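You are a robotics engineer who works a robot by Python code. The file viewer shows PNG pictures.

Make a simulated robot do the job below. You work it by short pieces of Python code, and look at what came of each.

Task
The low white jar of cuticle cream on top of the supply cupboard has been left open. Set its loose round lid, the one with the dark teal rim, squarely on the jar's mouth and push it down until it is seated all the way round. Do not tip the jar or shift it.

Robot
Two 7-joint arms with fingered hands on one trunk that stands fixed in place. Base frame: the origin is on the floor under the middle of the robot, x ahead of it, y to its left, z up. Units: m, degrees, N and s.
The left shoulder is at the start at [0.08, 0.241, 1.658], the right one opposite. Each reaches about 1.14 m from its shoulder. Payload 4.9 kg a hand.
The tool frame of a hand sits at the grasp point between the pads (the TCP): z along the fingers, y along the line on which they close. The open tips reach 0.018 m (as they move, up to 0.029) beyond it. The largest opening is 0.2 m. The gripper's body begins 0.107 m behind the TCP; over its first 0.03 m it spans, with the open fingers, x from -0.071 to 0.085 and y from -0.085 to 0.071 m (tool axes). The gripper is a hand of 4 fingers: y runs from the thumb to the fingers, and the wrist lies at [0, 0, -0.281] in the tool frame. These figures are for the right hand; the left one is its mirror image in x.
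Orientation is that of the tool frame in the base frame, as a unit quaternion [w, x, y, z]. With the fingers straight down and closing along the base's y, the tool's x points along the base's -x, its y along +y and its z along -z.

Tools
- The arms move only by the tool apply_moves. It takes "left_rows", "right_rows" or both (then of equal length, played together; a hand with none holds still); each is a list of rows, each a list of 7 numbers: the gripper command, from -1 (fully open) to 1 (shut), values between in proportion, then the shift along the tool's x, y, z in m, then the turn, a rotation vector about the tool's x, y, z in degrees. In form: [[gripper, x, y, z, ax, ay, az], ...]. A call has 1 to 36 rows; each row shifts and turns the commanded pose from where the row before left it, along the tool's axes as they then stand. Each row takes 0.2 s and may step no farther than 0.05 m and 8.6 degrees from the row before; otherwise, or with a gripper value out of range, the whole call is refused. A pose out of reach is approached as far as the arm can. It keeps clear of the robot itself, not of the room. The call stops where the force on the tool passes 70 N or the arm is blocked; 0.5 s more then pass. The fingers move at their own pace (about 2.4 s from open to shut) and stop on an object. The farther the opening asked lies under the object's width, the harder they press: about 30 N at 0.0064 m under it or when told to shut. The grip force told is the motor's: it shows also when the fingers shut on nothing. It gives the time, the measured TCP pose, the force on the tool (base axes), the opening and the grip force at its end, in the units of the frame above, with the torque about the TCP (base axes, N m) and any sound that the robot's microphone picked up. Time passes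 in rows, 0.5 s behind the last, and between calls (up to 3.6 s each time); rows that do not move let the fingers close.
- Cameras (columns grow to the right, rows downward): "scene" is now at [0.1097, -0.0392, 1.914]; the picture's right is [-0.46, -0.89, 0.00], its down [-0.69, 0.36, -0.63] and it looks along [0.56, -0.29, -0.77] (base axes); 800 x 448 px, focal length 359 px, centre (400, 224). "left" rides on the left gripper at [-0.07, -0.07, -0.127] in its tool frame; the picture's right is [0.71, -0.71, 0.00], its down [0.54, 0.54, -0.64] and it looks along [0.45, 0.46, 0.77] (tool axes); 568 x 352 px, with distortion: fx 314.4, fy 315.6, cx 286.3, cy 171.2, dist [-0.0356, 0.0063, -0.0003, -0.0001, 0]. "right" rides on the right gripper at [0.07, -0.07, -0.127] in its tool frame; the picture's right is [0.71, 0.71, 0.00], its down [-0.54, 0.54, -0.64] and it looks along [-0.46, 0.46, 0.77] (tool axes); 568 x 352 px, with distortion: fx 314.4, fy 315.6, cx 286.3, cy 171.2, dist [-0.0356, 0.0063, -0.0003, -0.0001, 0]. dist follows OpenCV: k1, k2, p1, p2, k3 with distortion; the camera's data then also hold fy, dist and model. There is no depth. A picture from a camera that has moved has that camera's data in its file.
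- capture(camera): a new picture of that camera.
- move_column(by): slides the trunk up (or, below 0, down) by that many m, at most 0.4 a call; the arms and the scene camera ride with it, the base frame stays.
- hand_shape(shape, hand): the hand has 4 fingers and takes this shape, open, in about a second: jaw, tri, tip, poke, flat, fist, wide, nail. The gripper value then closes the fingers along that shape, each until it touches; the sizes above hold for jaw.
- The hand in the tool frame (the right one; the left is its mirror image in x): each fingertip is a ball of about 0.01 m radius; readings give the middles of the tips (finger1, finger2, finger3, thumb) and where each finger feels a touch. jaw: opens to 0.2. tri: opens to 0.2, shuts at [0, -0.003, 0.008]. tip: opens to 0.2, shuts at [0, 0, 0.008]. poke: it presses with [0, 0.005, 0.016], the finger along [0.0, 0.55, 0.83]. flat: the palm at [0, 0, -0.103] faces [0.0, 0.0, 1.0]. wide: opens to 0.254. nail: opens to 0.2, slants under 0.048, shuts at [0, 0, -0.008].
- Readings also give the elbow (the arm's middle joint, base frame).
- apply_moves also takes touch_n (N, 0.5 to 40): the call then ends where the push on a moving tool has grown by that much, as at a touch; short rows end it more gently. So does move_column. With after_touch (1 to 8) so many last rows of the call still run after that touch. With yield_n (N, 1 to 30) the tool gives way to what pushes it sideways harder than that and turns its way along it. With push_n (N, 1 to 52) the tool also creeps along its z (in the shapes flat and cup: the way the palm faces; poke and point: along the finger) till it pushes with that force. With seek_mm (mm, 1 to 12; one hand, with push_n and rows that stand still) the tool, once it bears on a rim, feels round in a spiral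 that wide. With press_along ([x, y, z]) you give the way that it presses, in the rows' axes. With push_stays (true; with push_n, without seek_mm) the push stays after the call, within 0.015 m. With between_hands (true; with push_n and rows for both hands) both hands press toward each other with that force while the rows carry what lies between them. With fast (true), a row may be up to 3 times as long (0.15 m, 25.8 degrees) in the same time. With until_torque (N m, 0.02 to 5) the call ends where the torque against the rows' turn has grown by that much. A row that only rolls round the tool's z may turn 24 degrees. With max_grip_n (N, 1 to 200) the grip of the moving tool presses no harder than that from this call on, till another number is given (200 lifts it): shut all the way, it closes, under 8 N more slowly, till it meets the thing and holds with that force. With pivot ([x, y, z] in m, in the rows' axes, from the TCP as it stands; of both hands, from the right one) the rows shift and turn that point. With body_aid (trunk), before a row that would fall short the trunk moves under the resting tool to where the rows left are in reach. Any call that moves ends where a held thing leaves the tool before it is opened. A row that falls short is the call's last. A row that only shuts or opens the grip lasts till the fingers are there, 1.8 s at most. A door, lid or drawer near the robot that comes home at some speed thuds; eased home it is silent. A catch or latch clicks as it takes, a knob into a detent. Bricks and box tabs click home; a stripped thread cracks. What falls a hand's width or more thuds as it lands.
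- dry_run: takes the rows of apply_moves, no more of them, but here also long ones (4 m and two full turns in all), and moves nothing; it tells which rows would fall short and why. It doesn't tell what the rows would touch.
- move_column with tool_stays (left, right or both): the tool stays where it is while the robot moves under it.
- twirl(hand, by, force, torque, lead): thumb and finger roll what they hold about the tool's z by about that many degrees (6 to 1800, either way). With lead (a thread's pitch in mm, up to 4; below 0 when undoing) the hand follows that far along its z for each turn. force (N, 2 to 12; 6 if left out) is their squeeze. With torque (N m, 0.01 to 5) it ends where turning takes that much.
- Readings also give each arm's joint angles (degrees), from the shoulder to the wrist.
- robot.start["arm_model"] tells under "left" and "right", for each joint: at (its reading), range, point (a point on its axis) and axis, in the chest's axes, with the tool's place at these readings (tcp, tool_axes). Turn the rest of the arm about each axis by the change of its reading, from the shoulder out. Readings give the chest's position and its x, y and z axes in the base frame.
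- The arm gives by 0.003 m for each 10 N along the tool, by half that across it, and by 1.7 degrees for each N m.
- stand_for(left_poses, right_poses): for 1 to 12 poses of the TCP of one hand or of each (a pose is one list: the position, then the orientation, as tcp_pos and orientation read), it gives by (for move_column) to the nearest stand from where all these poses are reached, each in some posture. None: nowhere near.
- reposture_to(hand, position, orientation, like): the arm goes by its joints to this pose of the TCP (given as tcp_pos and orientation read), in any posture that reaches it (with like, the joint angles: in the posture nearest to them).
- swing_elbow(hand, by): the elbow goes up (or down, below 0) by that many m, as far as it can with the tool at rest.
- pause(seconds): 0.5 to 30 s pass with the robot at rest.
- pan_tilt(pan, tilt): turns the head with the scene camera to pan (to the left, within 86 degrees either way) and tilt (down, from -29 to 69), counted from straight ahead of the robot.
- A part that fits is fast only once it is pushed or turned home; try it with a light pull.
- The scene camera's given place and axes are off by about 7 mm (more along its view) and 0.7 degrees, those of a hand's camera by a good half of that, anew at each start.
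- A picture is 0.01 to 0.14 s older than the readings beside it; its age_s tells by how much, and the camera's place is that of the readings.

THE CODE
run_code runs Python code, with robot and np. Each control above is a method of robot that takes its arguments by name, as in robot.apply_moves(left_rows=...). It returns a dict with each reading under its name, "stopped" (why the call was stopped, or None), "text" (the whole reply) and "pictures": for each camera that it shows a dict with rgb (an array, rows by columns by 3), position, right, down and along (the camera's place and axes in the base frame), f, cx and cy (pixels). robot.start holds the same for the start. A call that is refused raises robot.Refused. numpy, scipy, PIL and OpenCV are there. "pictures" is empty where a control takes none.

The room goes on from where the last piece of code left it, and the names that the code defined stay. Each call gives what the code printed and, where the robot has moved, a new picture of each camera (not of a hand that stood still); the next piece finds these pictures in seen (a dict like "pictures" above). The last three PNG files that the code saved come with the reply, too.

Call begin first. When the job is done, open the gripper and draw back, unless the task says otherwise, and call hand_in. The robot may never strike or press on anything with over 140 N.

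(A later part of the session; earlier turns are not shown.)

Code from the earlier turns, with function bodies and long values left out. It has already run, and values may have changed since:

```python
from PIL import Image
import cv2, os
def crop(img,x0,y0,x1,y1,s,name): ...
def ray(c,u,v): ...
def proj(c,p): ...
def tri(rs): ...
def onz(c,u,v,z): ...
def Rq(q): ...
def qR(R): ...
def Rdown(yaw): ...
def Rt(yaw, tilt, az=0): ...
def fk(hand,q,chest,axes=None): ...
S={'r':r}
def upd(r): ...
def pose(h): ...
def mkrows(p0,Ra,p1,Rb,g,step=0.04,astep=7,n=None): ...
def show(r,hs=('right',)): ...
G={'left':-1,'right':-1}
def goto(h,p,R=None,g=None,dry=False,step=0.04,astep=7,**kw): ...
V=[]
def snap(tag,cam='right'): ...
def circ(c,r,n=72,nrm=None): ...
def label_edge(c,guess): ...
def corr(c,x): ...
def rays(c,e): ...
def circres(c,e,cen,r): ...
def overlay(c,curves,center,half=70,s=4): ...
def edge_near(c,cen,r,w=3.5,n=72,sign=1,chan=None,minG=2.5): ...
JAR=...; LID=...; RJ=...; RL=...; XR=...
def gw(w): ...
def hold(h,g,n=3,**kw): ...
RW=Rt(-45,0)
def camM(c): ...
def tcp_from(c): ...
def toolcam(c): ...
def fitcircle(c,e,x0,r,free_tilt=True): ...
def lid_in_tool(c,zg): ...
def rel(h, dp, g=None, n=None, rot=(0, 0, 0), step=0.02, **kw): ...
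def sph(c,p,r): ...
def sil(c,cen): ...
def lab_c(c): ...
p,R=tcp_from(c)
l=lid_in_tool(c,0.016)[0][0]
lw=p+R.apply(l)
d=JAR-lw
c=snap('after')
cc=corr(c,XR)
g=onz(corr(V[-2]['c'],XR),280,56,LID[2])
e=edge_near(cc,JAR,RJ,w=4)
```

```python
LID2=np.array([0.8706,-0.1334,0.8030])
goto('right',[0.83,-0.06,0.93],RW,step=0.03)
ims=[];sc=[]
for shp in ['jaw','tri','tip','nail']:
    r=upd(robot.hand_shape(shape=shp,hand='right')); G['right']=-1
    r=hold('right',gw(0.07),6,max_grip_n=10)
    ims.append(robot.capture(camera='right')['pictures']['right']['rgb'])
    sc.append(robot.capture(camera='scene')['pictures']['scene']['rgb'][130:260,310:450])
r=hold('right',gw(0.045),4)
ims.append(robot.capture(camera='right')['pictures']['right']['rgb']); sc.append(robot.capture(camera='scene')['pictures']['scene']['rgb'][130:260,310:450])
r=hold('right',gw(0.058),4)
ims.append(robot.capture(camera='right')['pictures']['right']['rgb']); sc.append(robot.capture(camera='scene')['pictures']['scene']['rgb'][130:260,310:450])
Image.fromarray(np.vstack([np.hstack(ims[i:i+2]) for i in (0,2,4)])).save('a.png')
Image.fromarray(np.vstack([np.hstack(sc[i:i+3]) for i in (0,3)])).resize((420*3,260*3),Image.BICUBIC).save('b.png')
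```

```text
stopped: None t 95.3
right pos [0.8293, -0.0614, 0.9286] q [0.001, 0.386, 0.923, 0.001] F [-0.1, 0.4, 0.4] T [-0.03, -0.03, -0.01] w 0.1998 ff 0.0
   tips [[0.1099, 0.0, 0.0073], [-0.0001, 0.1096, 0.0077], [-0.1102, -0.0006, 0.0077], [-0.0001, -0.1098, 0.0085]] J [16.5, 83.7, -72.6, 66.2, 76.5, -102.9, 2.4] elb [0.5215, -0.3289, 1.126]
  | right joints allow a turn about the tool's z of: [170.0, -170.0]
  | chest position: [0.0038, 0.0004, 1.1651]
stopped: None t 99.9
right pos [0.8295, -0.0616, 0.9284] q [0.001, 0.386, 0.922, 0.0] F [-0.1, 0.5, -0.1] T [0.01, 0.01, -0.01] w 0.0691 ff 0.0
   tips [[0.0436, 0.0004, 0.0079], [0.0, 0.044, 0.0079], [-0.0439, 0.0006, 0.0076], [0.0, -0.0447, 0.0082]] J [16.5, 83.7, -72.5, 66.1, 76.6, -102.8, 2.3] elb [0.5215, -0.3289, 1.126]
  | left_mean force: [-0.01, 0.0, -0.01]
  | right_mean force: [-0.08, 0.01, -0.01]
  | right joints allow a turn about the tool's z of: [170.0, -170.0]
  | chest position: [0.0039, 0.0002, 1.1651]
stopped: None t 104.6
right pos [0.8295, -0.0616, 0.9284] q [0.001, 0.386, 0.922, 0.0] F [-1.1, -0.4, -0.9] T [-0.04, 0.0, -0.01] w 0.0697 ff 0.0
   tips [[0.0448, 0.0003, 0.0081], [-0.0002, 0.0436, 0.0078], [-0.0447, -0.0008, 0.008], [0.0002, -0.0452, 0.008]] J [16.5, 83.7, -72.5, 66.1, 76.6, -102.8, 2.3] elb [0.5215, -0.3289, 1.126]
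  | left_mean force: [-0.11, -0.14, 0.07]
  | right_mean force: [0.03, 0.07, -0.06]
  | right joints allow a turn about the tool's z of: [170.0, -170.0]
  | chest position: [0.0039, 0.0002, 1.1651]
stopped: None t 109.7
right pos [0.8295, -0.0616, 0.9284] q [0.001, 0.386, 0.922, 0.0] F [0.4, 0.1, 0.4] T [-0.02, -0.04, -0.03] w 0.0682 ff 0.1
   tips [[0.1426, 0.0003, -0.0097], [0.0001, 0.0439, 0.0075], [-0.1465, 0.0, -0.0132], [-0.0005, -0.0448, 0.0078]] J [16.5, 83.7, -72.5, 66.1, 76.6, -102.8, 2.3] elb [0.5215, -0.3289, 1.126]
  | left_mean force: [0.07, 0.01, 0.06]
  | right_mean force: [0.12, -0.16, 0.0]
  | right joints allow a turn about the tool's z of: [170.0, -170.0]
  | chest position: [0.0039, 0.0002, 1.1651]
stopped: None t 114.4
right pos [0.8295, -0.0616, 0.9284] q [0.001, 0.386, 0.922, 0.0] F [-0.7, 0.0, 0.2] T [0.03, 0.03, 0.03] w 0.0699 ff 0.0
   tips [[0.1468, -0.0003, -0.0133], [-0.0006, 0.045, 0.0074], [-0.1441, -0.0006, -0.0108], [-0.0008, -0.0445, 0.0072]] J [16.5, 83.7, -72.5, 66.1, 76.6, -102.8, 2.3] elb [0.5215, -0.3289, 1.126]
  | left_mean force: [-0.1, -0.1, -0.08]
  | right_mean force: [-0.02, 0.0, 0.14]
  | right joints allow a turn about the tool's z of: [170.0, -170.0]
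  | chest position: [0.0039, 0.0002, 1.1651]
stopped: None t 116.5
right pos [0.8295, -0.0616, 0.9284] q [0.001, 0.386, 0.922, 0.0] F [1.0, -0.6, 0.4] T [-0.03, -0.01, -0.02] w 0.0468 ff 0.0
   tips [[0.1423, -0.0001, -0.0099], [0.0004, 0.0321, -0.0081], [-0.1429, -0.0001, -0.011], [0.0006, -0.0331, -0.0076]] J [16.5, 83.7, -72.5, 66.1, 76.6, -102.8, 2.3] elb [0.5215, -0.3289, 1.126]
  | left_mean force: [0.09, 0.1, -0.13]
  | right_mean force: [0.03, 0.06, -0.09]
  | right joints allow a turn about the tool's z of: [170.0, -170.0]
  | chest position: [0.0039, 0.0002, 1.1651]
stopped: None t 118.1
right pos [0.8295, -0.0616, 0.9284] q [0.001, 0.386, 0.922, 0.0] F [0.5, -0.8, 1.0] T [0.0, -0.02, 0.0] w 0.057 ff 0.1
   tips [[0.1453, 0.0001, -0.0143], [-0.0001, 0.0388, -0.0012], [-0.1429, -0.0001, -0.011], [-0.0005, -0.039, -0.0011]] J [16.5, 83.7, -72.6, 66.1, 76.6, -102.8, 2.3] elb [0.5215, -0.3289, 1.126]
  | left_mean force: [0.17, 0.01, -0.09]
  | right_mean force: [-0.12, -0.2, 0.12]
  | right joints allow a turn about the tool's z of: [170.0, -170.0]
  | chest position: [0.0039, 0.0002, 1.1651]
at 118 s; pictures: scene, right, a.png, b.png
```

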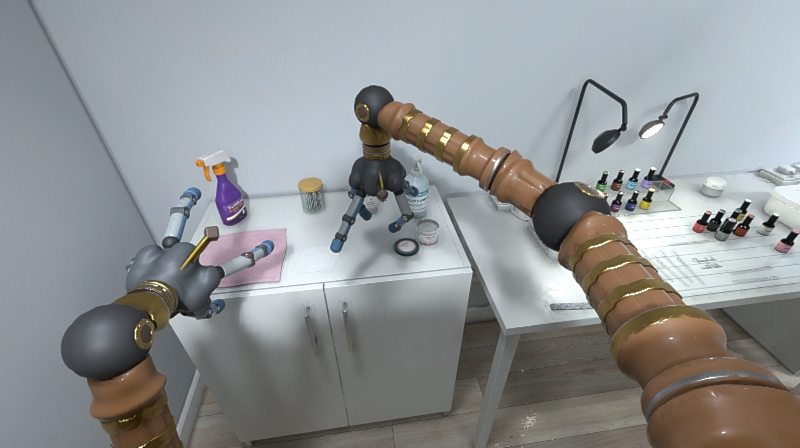

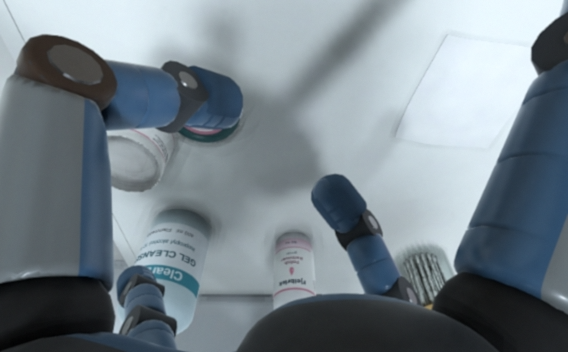

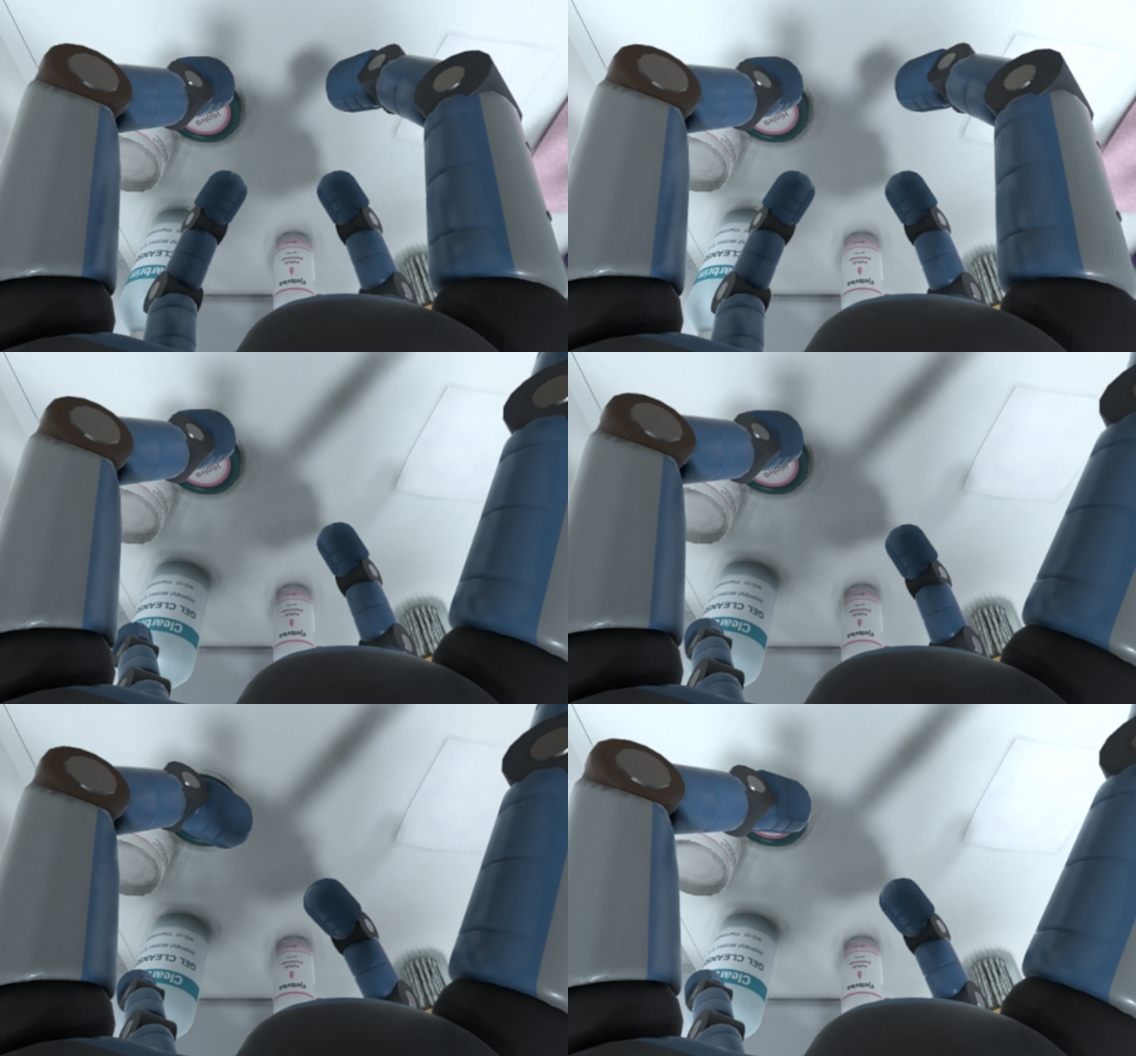

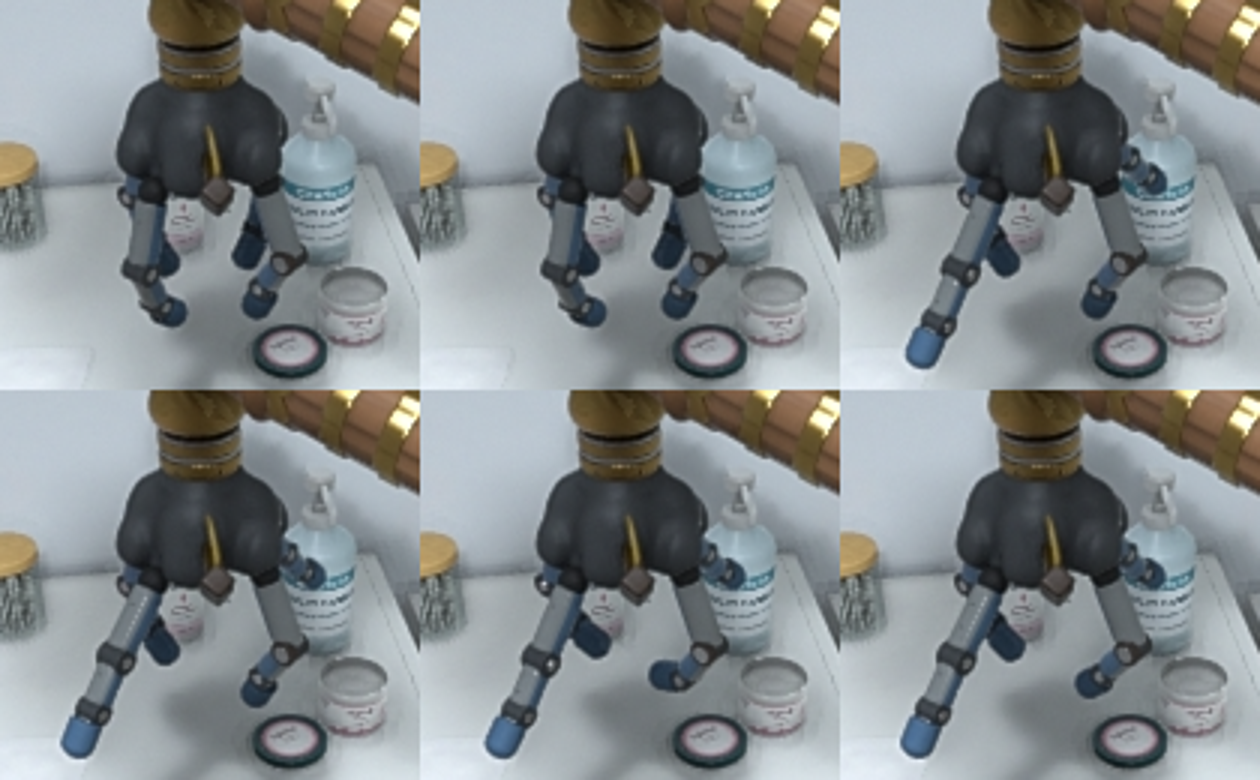

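```python
r=upd(robot.hand_shape(shape='jaw',hand='right')); G['right']=-1
r=hold('right',gw(0.024),6)
RD=Rt(-20,0)
u=(LID2-JAR)[:2]; u/=np.linalg.norm(u); print(u)
pd=np.r_[LID2[:2]+0.006*u,0.90]
goto('right',pd,RD,step=0.02)
goto('right',np.r_[pd[:2],0.85],RD,step=0.01)
c=robot.capture(camera='scene')['pictures']['scene']
crop(c['rgb'],350,160,470,280,8,'a.png')
```

```text
stopped: None t 123.7
right pos [0.8295, -0.0616, 0.9284] q [0.001, 0.386, 0.922, 0.0] F [0.3, 0.1, 0.2] T [0.0, 0.01, 0.01] w 0.0233 ff 0.1
   tips [[0.022, 0.0001, 0.0087], [0.0002, 0.0222, 0.0075], [-0.0226, -0.0003, 0.0079], [-0.0004, -0.0213, 0.0077]] J [16.5, 83.7, -72.5, 66.1, 76.6, -102.8, 2.3] elb [0.5215, -0.3289, 1.126]
  | left_mean force: [0.14, -0.06, 0.05]
  | right_mean force: [-0.04, 0.06, -0.04]
  | right joints allow a turn about the tool's z of: [170.0, -170.0]
  | chest position: [0.0039, 0.0002, 1.1651]
[-0.4256  0.9049]
stopped: None t 125.1
right pos [0.868, -0.1279, 0.9] q [-0.003, 0.172, 0.985, 0.001] F [-0.2, -0.2, 0.6] T [0.04, -0.01, 0.03] w 0.0233 ff 0.0
   tips [[0.022, 0.0001, 0.0087], [0.0002, 0.0222, 0.0075], [-0.0226, -0.0003, 0.0079], [-0.0004, -0.0213, 0.0077]] J [18.7, 83.6, -73.7, 58.3, 76.0, -100.2, -32.8] elb [0.5126, -0.3469, 1.122]
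  | right joints allow a turn about the tool's z of: [210.0, -140.0]
  | chest position: [0.0047, -0.0005, 1.1601]
stopped: None t 126.6
right pos [0.8695, -0.1279, 0.8507] q [0.001, 0.171, 0.985, 0.001] F [0.3, 0.1, -0.3] T [0.01, -0.03, 0.03] w 0.0233 ff 0.0
   tips [[0.022, 0.0001, 0.0087], [0.0002, 0.0222, 0.0075], [-0.0226, -0.0003, 0.0079], [-0.0004, -0.0213, 0.0077]] J [18.8, 80.8, -75.8, 58.3, 74.4, -96.6, -32.8] elb [0.5115, -0.3468, 1.0973]
  | right joints allow a turn about the tool's z of: [210.0, -140.0]
  | chest position: [0.0046, -0.0005, 1.1598]
at 127 s; pictures: scene, right, a.png
```

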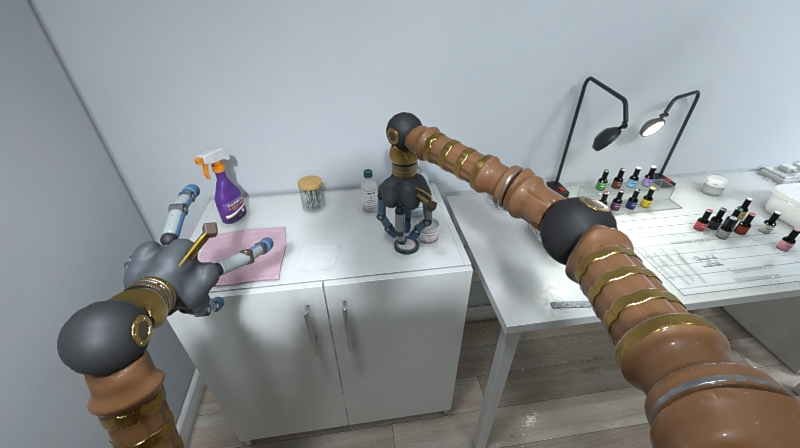

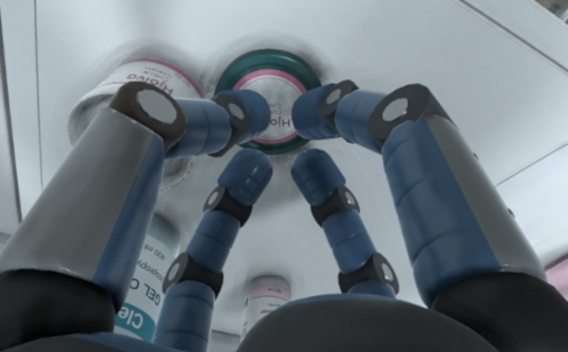

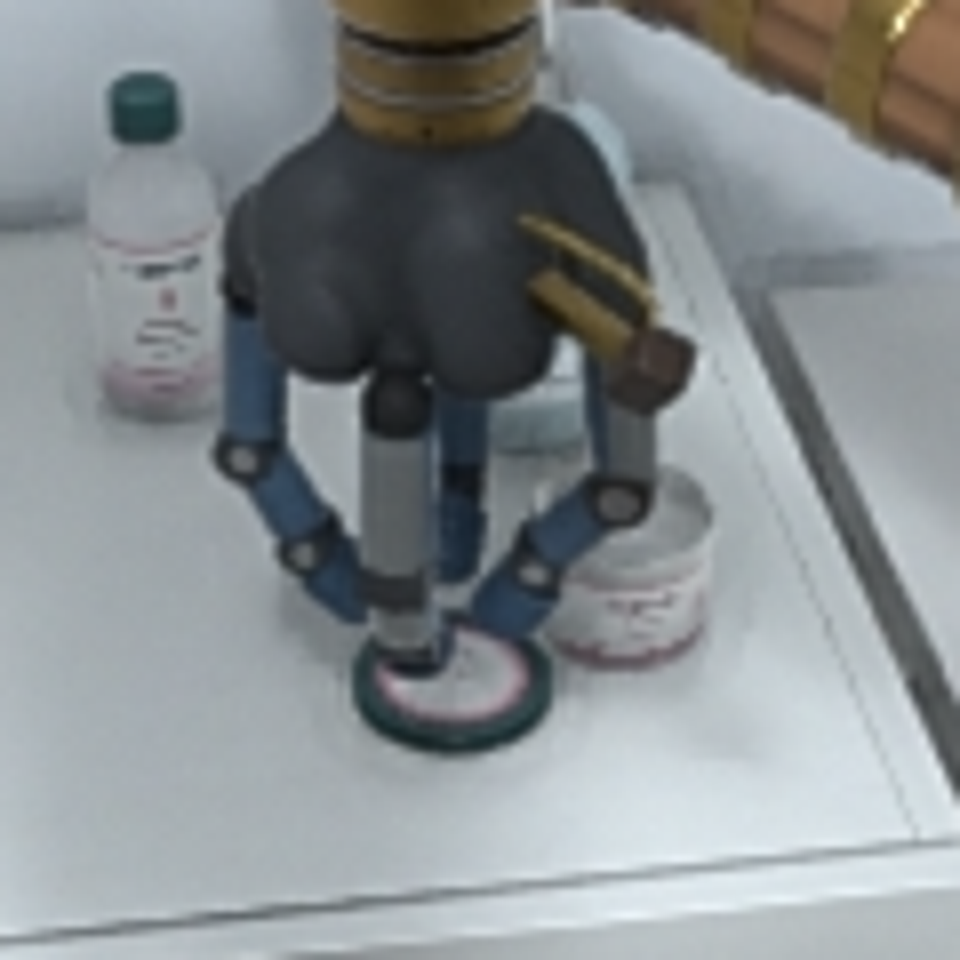

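```python
r=rel('right',[0,0,-0.028],n=14,touch_n=2.5)
if r['stopped'] and r['right_tcp_pos'][2]<0.833:
    r=hold('right',G['right'],3,push_n=4)
    r=rel('right',np.r_[u*0.03,0],n=8,push_n=4)
c=robot.capture(camera='scene')['pictures']['scene']
crop(c['rgb'],350,160,470,280,8,'a.png')
```

```text
stopped: stopped in row 13 (right hand): the force on the tool changed by as much as was asked; the commanded pose now lies on the row's line, as far along as the tool got t 129.6
right pos [0.8708, -0.1269, 0.8275] q [0.001, 0.171, 0.985, 0.001] F [0.1, -0.2, 0.0] T [-0.01, 0.02, 0.01] w 0.0243 ff 0.1
   tips [[0.022, 0.0001, 0.0087], [0.0002, 0.0222, 0.0075], [-0.0226, -0.0003, 0.0079], [-0.0004, -0.0213, 0.0077]] J [18.6, 79.2, -76.1, 57.6, 73.2, -95.4, -33.3] elb [0.5098, -0.3436, 1.0866]
  | right joints allow a turn about the tool's z of: [210.0, -140.0]
  | chest position: [0.0046, -0.0005, 1.1598]
  | stopped in row 13 (right hand): the force on the tool changed by as much as was asked; the commanded pose now lies on the row's line, as far along as the tool got
stopped: None t 130.4
right pos [0.8703, -0.1272, 0.8283] q [0.001, 0.171, 0.985, 0.001] F [-0.2, -0.4, 3.6] T [-0.03, 0.04, 0.0] w 0.0246 ff 0.1
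   tips [[0.022, 0.0001, 0.0087], [0.0002, 0.0222, 0.0075], [-0.0226, -0.0003, 0.0079], [-0.0004, -0.0213, 0.0077]] J [18.6, 79.2, -76.1, 57.6, 73.1, -95.4, -33.3] elb [0.5127, -0.3442, 1.0851]
  | left_mean force: [-0.04, 0.23, -0.45]
  | right_mean force: [-0.33, -0.18, 2.47]
  | right_touch: [[0.0208, -0.0015, 0.0185], [0.0011, 0.0203, 0.0196], [-0.0195, -0.0033, 0.0196], [0.0005, -0.0231, 0.0187]]
  | right joints allow a turn about the tool's z of: [210.0, -140.0]
  | chest position: [0.0057, 0.0003, 1.1583]
stopped: None t 132.4
right pos [0.8567, -0.1001, 0.8287] q [0.001, 0.171, 0.985, -0.002] F [0.6, -1.0, 3.9] T [-0.02, 0.05, 0.02] w 0.0232 ff 0.1
   tips [[0.0212, -0.0004, 0.0085], [0.0002, 0.0222, 0.0075], [-0.0226, -0.0003, 0.0079], [-0.0004, -0.0213, 0.0077]] J [17.5, 78.6, -75.8, 60.2, 72.5, -96.2, -29.9] elb [0.511, -0.3321, 1.0804]
  | right_touch: [[0.0192, 0.0018, 0.02], -, -, [0.002, -0.023, 0.02]]
  | right joints allow a turn about the tool's z of: [210.0, -140.0]
  | chest position: [0.0057, 0.0003, 1.1582]
at 132 s; pictures: scene, right, a.png
```

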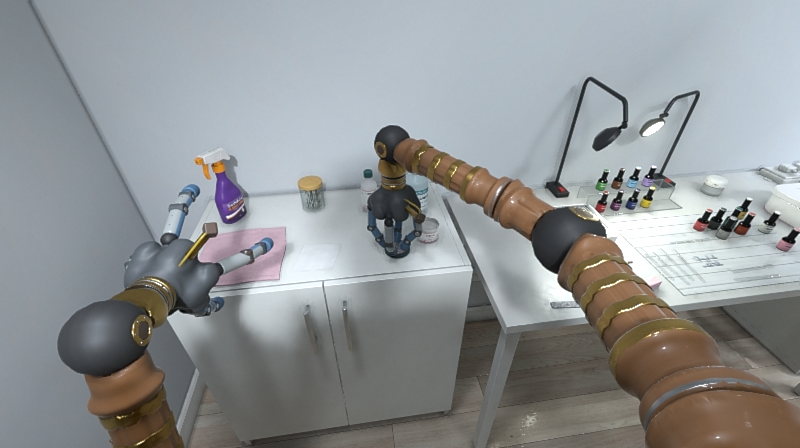

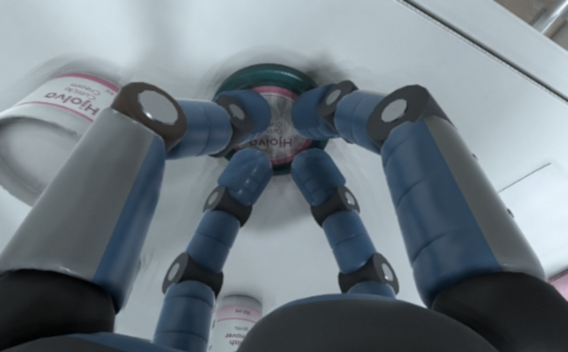

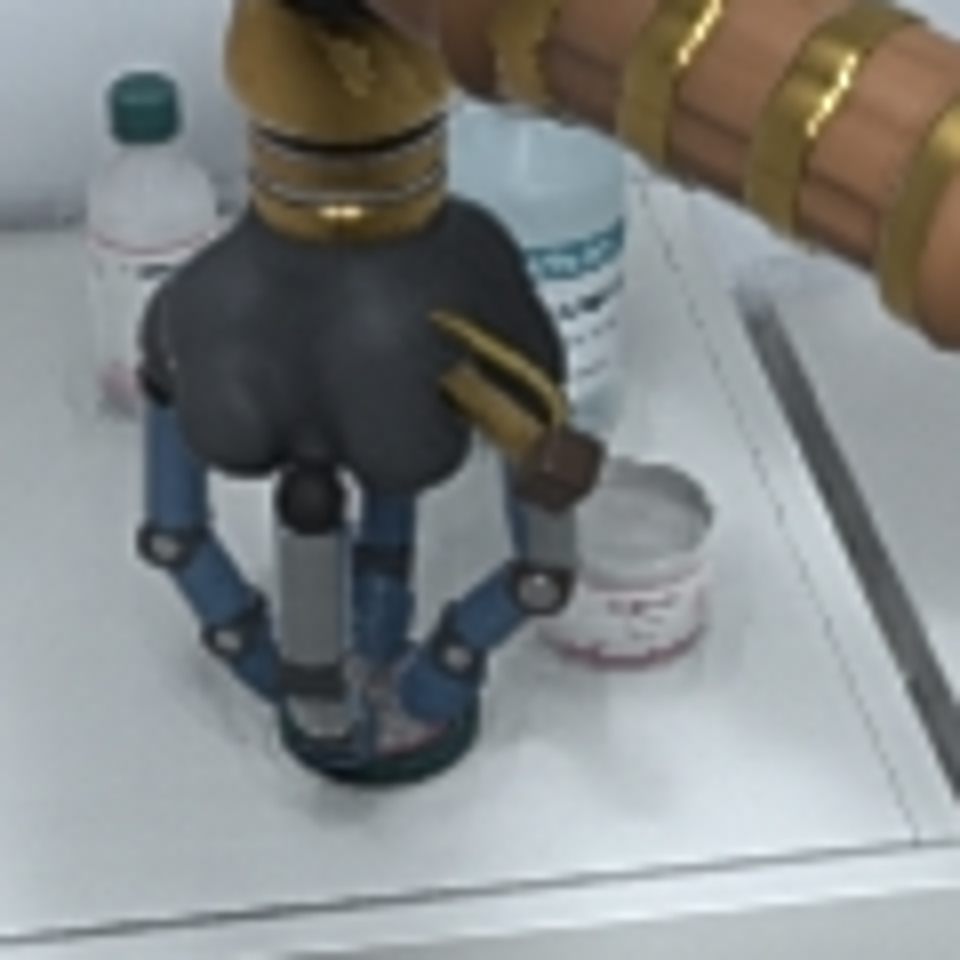

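```python
r=rel('right',[0,0,0.025],n=5)
r=hold('right',gw(0.080),4)
c=snap('pre3'); (l,tl,_),_=lid_in_tool(c,0.05); print(l,tl); p,R=tcp_from(c); print(p+R.apply(l),R.apply([0,0,1]))
r=rel('right',R.apply([l[0],l[1],0])+[0,0,-0.024],n=5)
c=snap('pre4'); (l,tl,_),_=lid_in_tool(c,0.026); print(l,tl); p,R=tcp_from(c); print(p+R.apply(l),R.apply([0,0,1]))
```

```text
stopped: None t 133.8
right pos [0.856, -0.0996, 0.8536] q [0.001, 0.172, 0.985, 0.0] F [0.4, 0.2, 0.2] T [0.0, 0.0, 0.03] w 0.0236 ff 0.0
   tips [[0.022, -0.0007, 0.0079], [0.0002, 0.0222, 0.0075], [-0.0226, -0.0003, 0.0079], [-0.0004, -0.0213, 0.0077]] J [17.6, 79.8, -74.5, 60.9, 73.1, -98.0, -29.5] elb [0.5136, -0.3378, 1.0935]
  | right joints allow a turn about the tool's z of: [210.0, -140.0]
  | chest position: [0.0061, 0.0004, 1.1582]
stopped: None t 135.6
right pos [0.856, -0.0997, 0.8533] q [0.001, 0.172, 0.985, 0.0] F [0.4, 0.4, -0.2] T [0.01, -0.03, 0.01] w 0.0793 ff 0.1
   tips [[0.0498, -0.0002, 0.0073], [-0.0002, 0.0492, 0.008], [-0.0499, -0.0004, 0.008], [0.0, -0.0493, 0.0077]] J [17.6, 79.8, -74.5, 60.9, 73.1, -98.0, -29.5] elb [0.5136, -0.3378, 1.0935]
  | left_mean force: [0.07, -0.06, -0.12]
  | right_mean force: [-0.07, 0.2, 0.13]
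  | right joints allow a turn about the tool's z of: [210.0, -140.0]
  | chest position: [0.0061, 0.0003, 1.1582]
[-0.004  -0.0053  0.0495] [-0.1628 -0.21  ]
[ 0.8589 -0.105   0.8034] [ 0.0025 -0.0016 -1.    ]
stopped: None t 136.9
right pos [0.8591, -0.1078, 0.8285] q [0.001, 0.172, 0.985, 0.0] F [-0.6, 0.2, -0.2] T [-0.01, -0.03, 0.0] w 0.0793 ff 0.0
   tips [[0.0498, -0.0002, 0.0073], [-0.0002, 0.0492, 0.008], [-0.0499, -0.0004, 0.008], [0.0, -0.0493, 0.0077]] J [18.1, 78.1, -75.0, 60.3, 71.9, -96.6, -30.5] elb [0.5099, -0.3387, 1.0777]
  | right joints allow a turn about the tool's z of: [210.0, -140.0]
  | chest position: [0.0062, 0.0002, 1.1582]
[0.0002 0.0008 0.0255] [-0.0736 -0.335 ]
[ 0.8588 -0.1061  0.8017] [ 0.0011 -0.002  -1.    ]
at 137 s; pictures: scene, right
```

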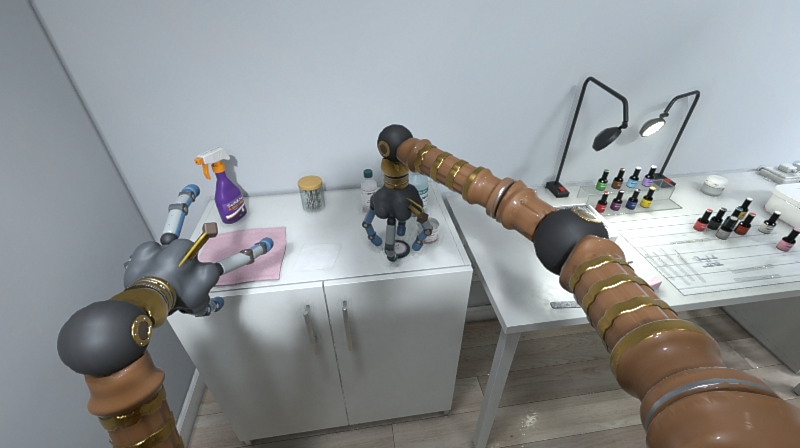

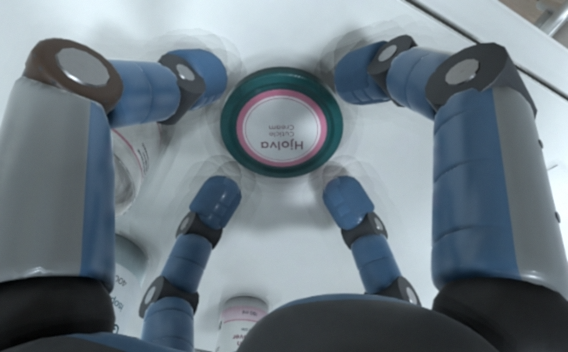

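```python
r=hold('right',gw(0.075),3)
r=rel('right',[0,0,-0.014],n=10,touch_n=3)
def L(tag='x',zg=0.016):
    c=snap(tag); (l,tl,_),_=lid_in_tool(c,zg); print('   LID in tool',l,'tilt',tl.round(2),'px',lab_c(c)); return l,tl
L()
r=hold('right',G['right'],5,push_n=12); L()
crop(V[-1]['c']['rgb'],134,0,434,260,4,'a.png')
```

```text
stopped: None t 137.9
right pos [0.8593, -0.1075, 0.8289] q [0.001, 0.172, 0.985, 0.0] F [0.5, -0.2, -1.0] T [-0.04, -0.03, -0.01] w 0.075 ff 0.0
   tips [[0.0456, 0.0002, 0.008], [0.0007, 0.0475, 0.0085], [-0.0472, 0.0, 0.0082], [-0.0004, -0.048, 0.0083]] J [18.0, 78.1, -75.0, 60.3, 71.8, -96.6, -30.5] elb [0.5099, -0.3387, 1.0777]
  | left_mean force: [0.14, 0.02, -0.05]
  | right_mean force: [0.01, -0.01, 0.22]
  | right joints allow a turn about the tool's z of: [210.0, -140.0]
  | chest position: [0.0061, 0.0003, 1.1582]
stopped: stopped in row 9 (right hand): the force on the tool changed by as much as was asked; the commanded pose now lies on the row's line, as far along as the tool got t 140.2
right pos [0.8595, -0.1066, 0.8186] q [0.002, 0.172, 0.985, 0.0] F [-0.9, 0.0, 0.9] T [0.01, 0.0, -0.01] w 0.075 ff 0.0
   tips [[0.0472, -0.0002, 0.0073], [0.0003, 0.0465, 0.0076], [-0.0472, 0.0, 0.0082], [-0.0004, -0.048, 0.0083]] J [17.8, 77.5, -75.0, 59.8, 71.3, -96.0, -30.9] elb [0.5106, -0.3378, 1.0723]
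  | right_touch: [-, [0.0024, 0.0462, 0.0193], -, -]
  | right joints allow a turn about the tool's z of: [210.0, -140.0]
  | chest position: [0.0061, 0.0003, 1.1582]
  | stopped in row 9 (right hand): the force on the tool changed by as much as was asked; the commanded pose now lies on the row's line, as far along as the tool got
   LID in tool [ 0.0013 -0.0001  0.016 ] tilt [-0.05 -0.37] px [280.96 134.39  79.98  95.1 ]
stopped: None t 141.7
right pos [0.8596, -0.1066, 0.8181] q [0.002, 0.172, 0.985, 0.002] F [0.9, -1.0, 11.6] T [-0.07, 0.06, 0.06] w 0.0749 ff 0.0
   tips [[0.0454, 0.0007, 0.0076], [0.0003, 0.0465, 0.0076], [-0.0467, -0.0003, 0.0077], [-0.0004, -0.048, 0.0083]] J [17.8, 77.4, -74.9, 59.6, 71.1, -95.8, -31.1] elb [0.5109, -0.3366, 1.0692]
  | left_mean force: [-0.11, 0.18, -0.01]
  | right_mean force: [0.09, -0.03, 10.59]
  | right_touch: [[0.0453, -0.0008, 0.0191], [0.002, 0.0461, 0.0189], [-0.0462, -0.0011, 0.0198], [0.0024, -0.0507, 0.0188]]
  | right joints allow a turn about the tool's z of: [210.0, -140.0]
  | chest position: [0.0048, 0.0005, 1.1576]
   LID in tool [ 0.0014 -0.0002  0.0155] tilt [ 0.09 -0.51] px [280.9  134.64  79.98  95.37]
at 142 s; pictures: scene, right, a.png
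```

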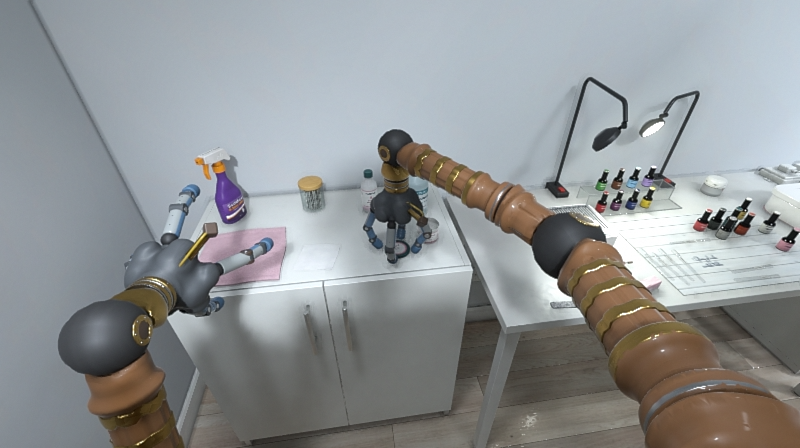

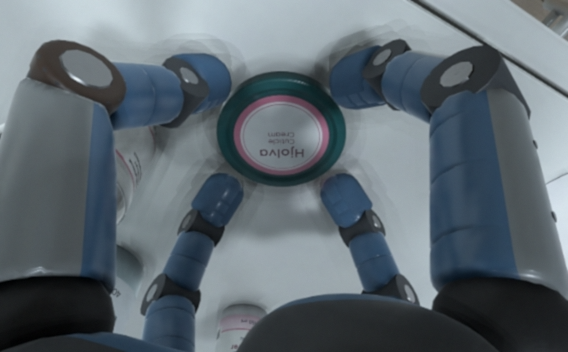

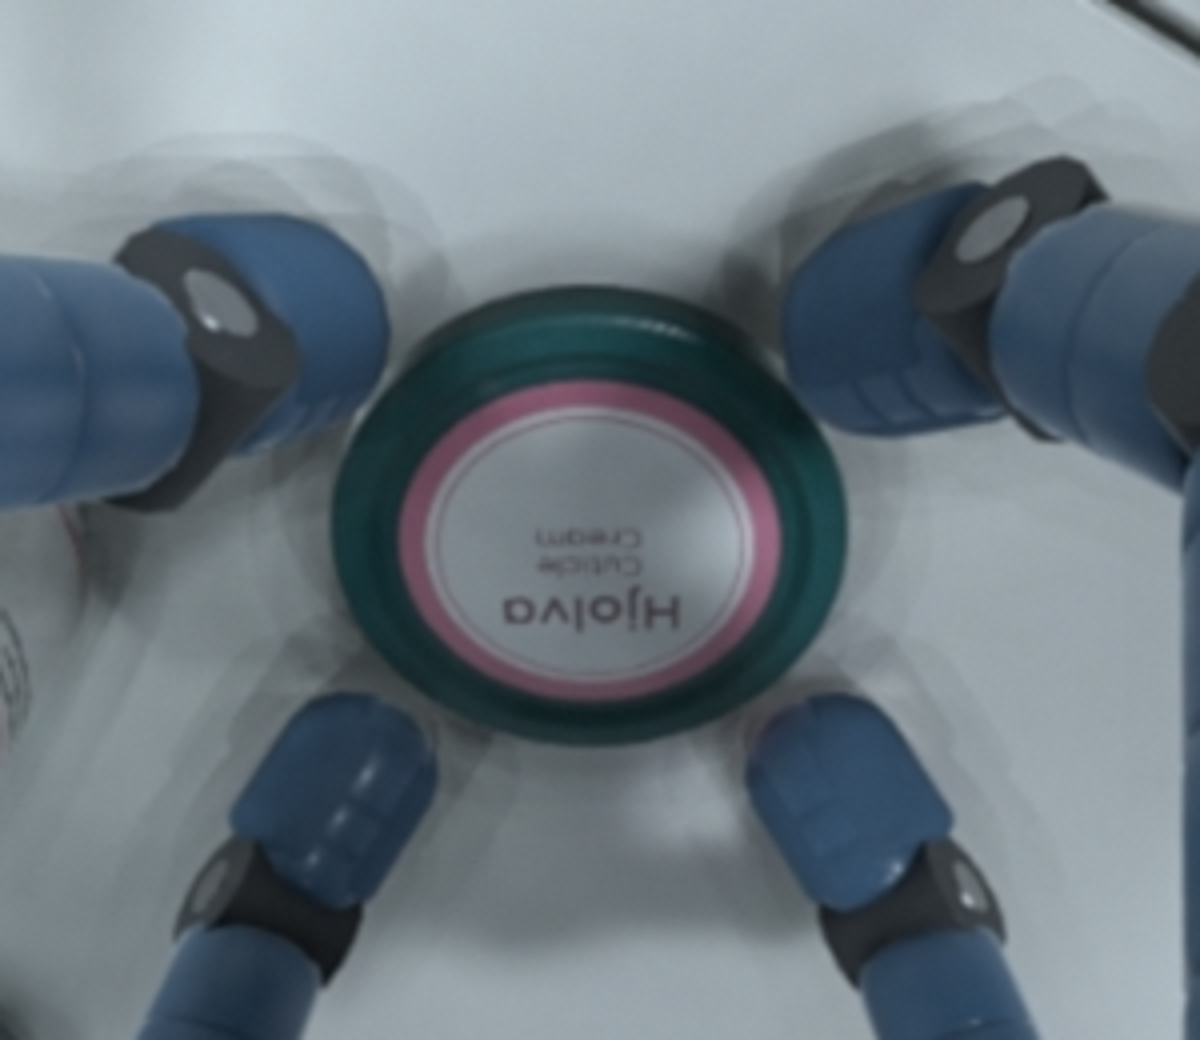

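```python
r=hold('right',1.0,8,push_n=12,max_grip_n=14); L()
r=rel('right',[0,0,0.008],n=4); L()
```

```text
stopped: None t 143.5
right pos [0.8596, -0.107, 0.8187] q [0.002, 0.172, 0.985, -0.001] F [-1.1, -0.6, 12.1] T [-0.03, 0.02, -0.06] w 0.0682 ff 13.5
   tips [[0.0419, 0.0002, 0.0069], [0.0004, 0.0421, 0.007], [-0.0417, -0.0001, 0.0072], [0.0009, -0.0415, 0.008]] J [17.6, 77.4, -74.9, 59.4, 71.0, -96.0, -31.0] elb [0.5092, -0.3322, 1.0714]
  | left_mean force: [0.15, -0.06, -0.1]
  | right_mean force: [-0.63, -0.34, 11.57]
  | right_touch: [[0.0362, -0.0007, 0.008], [0.0013, 0.0374, 0.0099], [-0.0359, 0.0011, 0.0092], [-0.001, -0.0352, 0.0109]]
  | right joints allow a turn about the tool's z of: [210.0, -140.0]
  | chest position: [0.0046, 0.0005, 1.1576]
   LID in tool [0.0005 0.0018 0.0151] tilt [ 0.06 -0.26] px [282.48 138.37  79.02  94.81]
stopped: None t 144.8
right pos [0.8597, -0.1069, 0.8229] q [0.003, 0.172, 0.985, 0.0] F [-0.4, 0.8, 7.2] T [-0.03, 0.04, -0.06] w 0.065 ff 9.9
   tips [[0.0381, -0.0019, 0.0061], [-0.0005, 0.0356, 0.0065], [-0.0373, -0.0008, 0.0062], [-0.0004, -0.036, 0.0053]] J [17.7, 77.6, -74.5, 59.6, 71.1, -96.3, -31.0] elb [0.5124, -0.3343, 1.0726]
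  | right_touch: [[0.0365, -0.0028, 0.0145], [0.0049, 0.0348, 0.0154], [-0.0348, 0.0009, 0.0157], [-0.0018, -0.0367, 0.0161]]
  | right joints allow a turn about the tool's z of: [210.0, -140.0]
  | chest position: [0.0052, 0.0005, 1.1576]
   LID in tool [ 0.0008 -0.0004  0.0212] tilt [-0.35 -0.37] px [280.8  129.96  79.22  90.95]
at 145 s; pictures: scene, right
```

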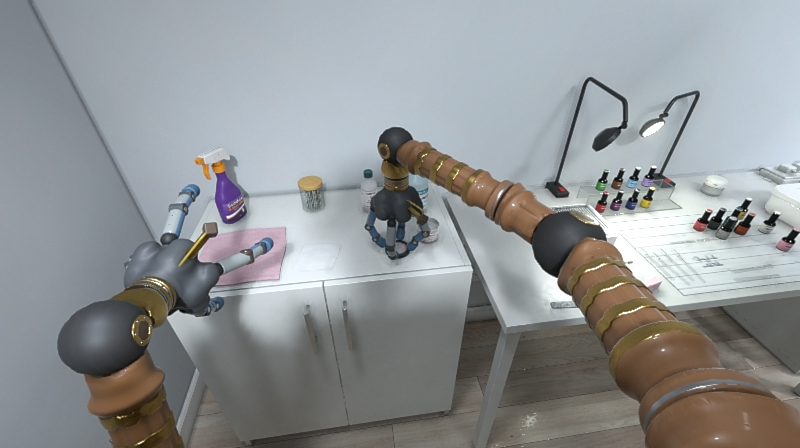

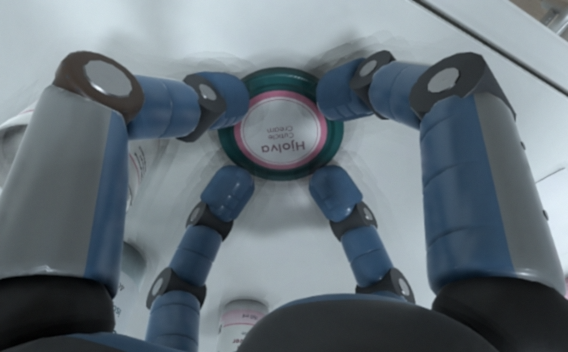

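```python
r=hold('right',gw(0.075),3)
l,_=L(zg=0.02)
r=rel('right',[0,0,-0.012],n=10,touch_n=3)
r=hold('right',G['right'],4,push_n=10)
r=hold('right',1.0,8,push_n=10,max_grip_n=8); L()
r=hold('right',1.0,4,push_n=10,max_grip_n=3); L()
r=rel('right',[0,0,0.008],n=8); L()
```

```text
stopped: None t 146.5
right pos [0.8601, -0.1072, 0.8225] q [0.002, 0.172, 0.985, 0.0] F [0.8, 0.0, 0.9] T [0.03, 0.01, 0.01] w 0.0759 ff 0.1
   tips [[0.0467, 0.0002, 0.0072], [0.0003, 0.0469, 0.0079], [-0.0484, 0.0001, 0.0077], [-0.0002, -0.0482, 0.0079]] J [17.7, 77.6, -74.5, 59.6, 71.1, -96.5, -31.1] elb [0.5124, -0.3343, 1.0726]
  | left_mean force: [0.03, 0.14, -0.17]
  | right_mean force: [0.13, 0.22, 0.77]
  | right joints allow a turn about the tool's z of: [210.0, -140.0]
  | chest position: [0.0044, -0.0007, 1.1584]
   LID in tool [ 0.0011 -0.0008  0.0202] tilt [-0.03 -0.29] px [280.   129.72  79.53  93.48]
stopped: stopped in row 3 (right hand): the force on the tool changed by as much as was asked; the commanded pose now lies on the row's line, as far along as the tool got t 147.6
right pos [0.86, -0.1062, 0.8198] q [0.002, 0.172, 0.985, 0.0] F [-0.5, -0.2, 0.6] T [0.02, -0.04, -0.01] w 0.0759 ff 0.0
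   tips [[0.0467, 0.0002, 0.0072], [0.0003, 0.0469, 0.0079], [-0.0474, 0.0, 0.0078], [-0.0008, -0.0472, 0.008]] J [17.6, 77.3, -74.5, 59.6, 70.9, -96.3, -31.0] elb [0.5102, -0.3335, 1.0684]
  | right joints allow a turn about the tool's z of: [210.0, -140.0]
  | chest position: [0.0044, -0.0007, 1.1584]
  | stopped in row 3 (right hand): the force on the tool changed by as much as was asked; the commanded pose now lies on the row's line, as far along as the tool got
stopped: None t 148.8
right pos [0.86, -0.1064, 0.8195] q [0.001, 0.172, 0.985, 0.001] F [-0.8, 0.1, 10.4] T [0.02, 0.06, -0.06] w 0.0759 ff 0.0
   tips [[0.0467, 0.0002, 0.0072], [0.0003, 0.0469, 0.0079], [-0.0474, 0.0, 0.0078], [-0.0008, -0.0472, 0.008]] J [17.5, 77.2, -74.4, 59.3, 70.8, -96.2, -31.3] elb [0.5111, -0.3337, 1.0693]
  | left_mean force: [-0.18, 0.0, 0.1]
  | right_mean force: [-0.5, 0.23, 8.64]
  | right_touch: [[0.0465, -0.0009, 0.0192], -, [-0.0458, 0.0012, 0.0192], -]
  | right joints allow a turn about the tool's z of: [210.0, -140.0]
  | chest position: [0.0046, 0.0008, 1.158]
stopped: None t 150.8
right pos [0.8599, -0.1068, 0.8181] q [0.002, 0.172, 0.985, 0.0] F [-0.6, 0.6, 10.9] T [0.01, 0.02, -0.04] w 0.068 ff 7.4
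   tips [[0.0433, -0.0001, 0.0074], [-0.0006, 0.0432, 0.0077], [-0.0416, -0.0002, 0.0083], [-0.0003, -0.0423, 0.0079]] J [17.6, 77.1, -74.4, 59.4, 70.6, -96.2, -31.2] elb [0.5107, -0.3361, 1.0682]
  | left_mean force: [0.13, -0.17, -0.08]
  | right_mean force: [-0.27, 0.54, 9.74]
  | right_touch: [[0.0358, -0.0002, 0.0105], [0.0014, 0.0369, 0.0124], [-0.0348, -0.0003, 0.0101], [0.0005, -0.0376, 0.0127]]
  | right joints allow a turn about the tool's z of: [210.0, -140.0]
  | chest position: [0.0046, 0.0009, 1.158]
   LID in tool [0.0006 0.0011 0.0152] tilt [-0.06 -0.33] px [281.65 137.21  79.39  94.98]
stopped: None t 151.8
right pos [0.8601, -0.1069, 0.8182] q [0.002, 0.171, 0.985, 0.001] F [-0.7, 0.6, 9.9] T [0.05, 0.01, -0.01] w 0.0687 ff 3.2
   tips [[0.0433, -0.0001, 0.0074], [-0.0006, 0.0432, 0.0077], [-0.0416, -0.0002, 0.0083], [0.0, -0.0435, 0.0081]] J [17.6, 77.1, -74.4, 59.5, 70.6, -96.1, -31.2] elb [0.5107, -0.3361, 1.0682]
  | left_mean force: [-0.02, 0.06, 0.09]
  | right_mean force: [-0.56, 0.59, 10.39]
  | right_touch: [[0.0378, -0.0012, 0.0118], [0.0005, 0.0368, 0.0119], [-0.037, 0.0006, 0.0133], [0.0006, -0.0365, 0.0114]]
  | right joints allow a turn about the tool's z of: [210.0, -140.0]
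  | chest position: [0.0047, 0.0009, 1.158]
   LID in tool [0.0008 0.001  0.0152] tilt [ 0.03 -0.42] px [281.7  136.99  79.39  95.04]
stopped: None t 153.7
right pos [0.8575, -0.1062, 0.8236] q [0.002, 0.171, 0.985, 0.0] F [-0.4, 0.4, 0.0] T [0.03, 0.0, 0.0] w 0.0692 ff 3.4
   tips [[0.0442, -0.0003, 0.0071], [-0.0006, 0.0432, 0.0077], [-0.0425, 0.0003, 0.0079], [0.0, -0.0435, 0.0081]] J [17.8, 77.2, -74.2, 60.1, 70.6, -96.7, -30.8] elb [0.5098, -0.3393, 1.0683]
  | right_touch: [[0.0357, -0.0003, 0.0101], [0.0005, 0.0347, 0.011], [-0.035, 0.0, 0.0094], [0.0002, -0.0345, 0.01]]
  | right joints allow a turn about the tool's z of: [210.0, -140.0]
  | chest position: [0.0049, 0.0002, 1.1582]
   LID in tool [0.0007 0.001  0.0159] tilt [ 0.06 -0.45] px [281.63 136.4   79.19  94.73]
at 154 s; pictures: scene, right
```

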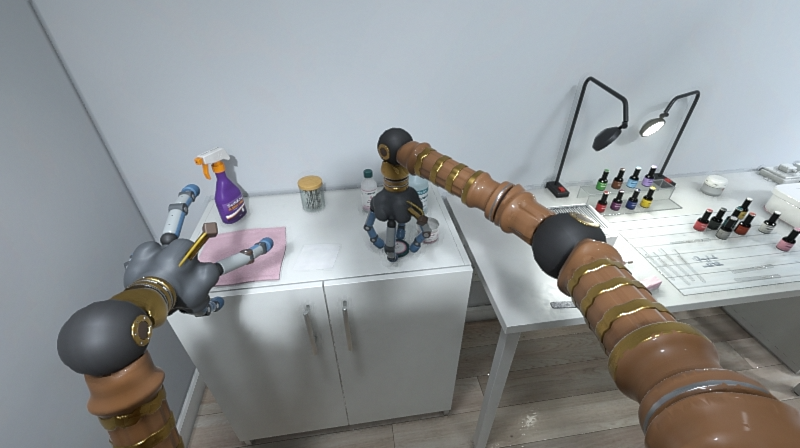

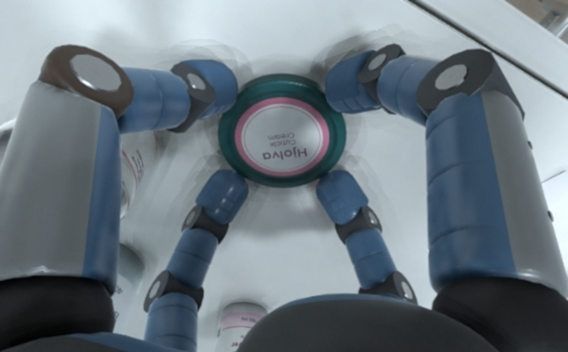

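```python
def quiet(h,dp,n):
    p,R=pose(h); d=R.inv().apply(np.array(dp,float))/n
    r=upd(robot.apply_moves(**{h+'_rows':[[G[h]]+[float(x) for x in d]+[0,0,0]]*n}))
    print(r['stopped'],r['time_s'],r[h+'_tcp_pos'],r[h+'_gripper_width'],r[h+'_finger_force'],r['chest position']); return r
for dp in [[0,0.06,0],[0,-0.06,0],[-0.02,0.06,0],[0.02,-0.06,0]]:
    r=quiet('right',dp,6)
    if r['stopped']: break
    l,tl=L()
    if l[2]>0.0175: break
```

```text
None 155.4 [0.8595, -0.0465, 0.8248] 0.0655 2.9 [0.0046, 0.0005, 1.1582]
   LID in tool [ 0.0005 -0.0002  0.0206] tilt [-0.31 -0.2 ] px [280.95 131.24  78.89  91.44]
at 155 s; pictures: scene, right
```

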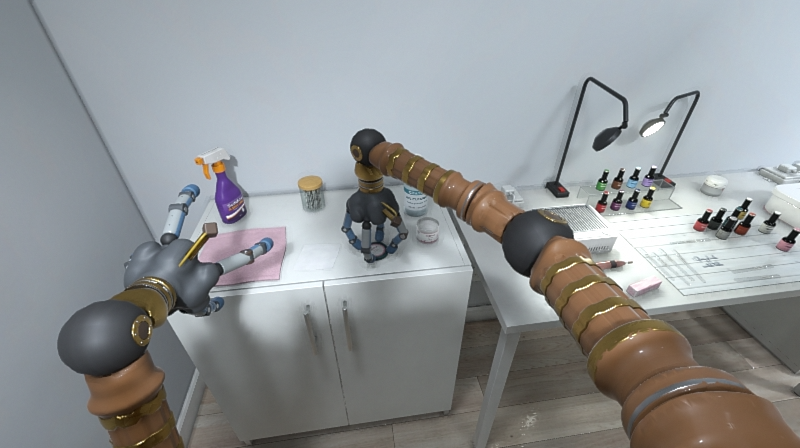

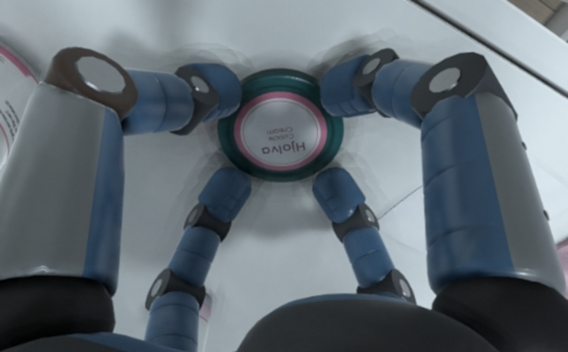

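```python
r=hold('right',gw(0.085),3)
r=rel('right',[0,0,0.03],n=3)
goto('right',[0.83,-0.03,0.92],RW,step=0.03)
r=upd(robot.hand_shape(shape='wide',hand='right')); G['right']=-1; show(r)
def gww(w): return float(np.clip(1-2*w/0.254,-1,1))
r=hold('right',gww(0.07),8,max_grip_n=10)
c=robot.capture(camera='scene')['pictures']['scene']
crop(c['rgb'],310,140,440,270,7,'a.png')
```

```text
stopped: None t 156.7
right pos [0.8597, -0.0468, 0.8233] q [0.001, 0.172, 0.985, -0.001] F [0.2, -1.1, -0.1] T [0.0, -0.01, 0.02] w 0.0832 ff 0.0
   tips [[0.0515, -0.0008, 0.0083], [0.0009, 0.0517, 0.0073], [-0.052, 0.0001, 0.0077], [-0.0017, -0.0522, 0.0084]] J [11.4, 77.6, -73.0, 55.6, 69.7, -96.4, -29.0] elb [0.5195, -0.2858, 1.0742]
  | left_mean force: [0.21, 0.08, -0.26]
  | right_mean force: [-0.15, -0.05, 0.75]
  | right joints allow a turn about the tool's z of: [210.0, -140.0]
  | chest position: [0.005, 0.0005, 1.1582]
stopped: None t 157.7
right pos [0.8599, -0.046, 0.8522] q [0.001, 0.173, 0.985, 0.0] F [-0.6, 0.5, 0.0] T [0.02, 0.0, 0.02] w 0.0832 ff 0.1
   tips [[0.0515, -0.0008, 0.0083], [0.0009, 0.0517, 0.0073], [-0.052, 0.0001, 0.0077], [-0.0017, -0.0522, 0.0084]] J [11.5, 80.0, -73.0, 56.2, 71.8, -97.9, -28.3] elb [0.519, -0.2899, 1.0897]
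  | right joints allow a turn about the tool's z of: [220.0, -140.0]
  | chest position: [0.006, -0.0003, 1.1575]
stopped: None t 159.0
right pos [0.8298, -0.0318, 0.9207] q [0.004, 0.383, 0.924, 0.0] F [-0.3, -0.1, -0.1] T [0.01, 0.01, -0.03] w 0.0832 ff 0.2
   tips [[0.0515, -0.0008, 0.0083], [0.0009, 0.0517, 0.0073], [-0.052, 0.0001, 0.0077], [-0.0017, -0.0522, 0.0084]] J [12.8, 82.2, -69.2, 64.3, 72.8, -104.7, 2.7] elb [0.5209, -0.3032, 1.1086]
  | right joints allow a turn about the tool's z of: [170.0, -170.0]
  | chest position: [0.0059, -0.0003, 1.157]
stopped: None t 159.9
right pos [0.8289, -0.0313, 0.9199] q [0.003, 0.381, 0.924, -0.001] F [0.9, 0.0, 0.5] T [-0.01, -0.02, -0.01] w 0.2311 ff 0.1
   tips [[0.1356, 0.0005, -0.0076], [-0.0003, 0.1368, -0.0096], [-0.1368, -0.0005, -0.0084], [-0.0003, -0.134, -0.0081]] J [12.7, 82.2, -69.2, 64.2, 72.9, -104.7, 2.5] elb [0.523, -0.3002, 1.1109]
  | chest position: [0.0061, -0.0003, 1.157]
stopped: None t 164.4
right pos [0.8289, -0.0313, 0.9198] q [0.003, 0.381, 0.924, -0.001] F [0.3, -0.2, 0.4] T [-0.01, -0.02, 0.0] w 0.0686 ff 0.1
   tips [[0.0453, -0.0001, 0.0089], [-0.0003, 0.0446, 0.0077], [-0.0444, 0.0004, 0.0081], [-0.0007, -0.0455, 0.0081]] J [12.7, 82.2, -69.2, 64.2, 72.9, -104.7, 2.5] elb [0.523, -0.3002, 1.1109]
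  | left_mean force: [0.05, -0.02, 0.0]
  | right_mean force: [-0.06, 0.02, -0.14]
  | right joints allow a turn about the tool's z of: [170.0, -170.0]
  | chest position: [0.0061, -0.0003, 1.157]
at 164 s; pictures: scene, right, a.png
```

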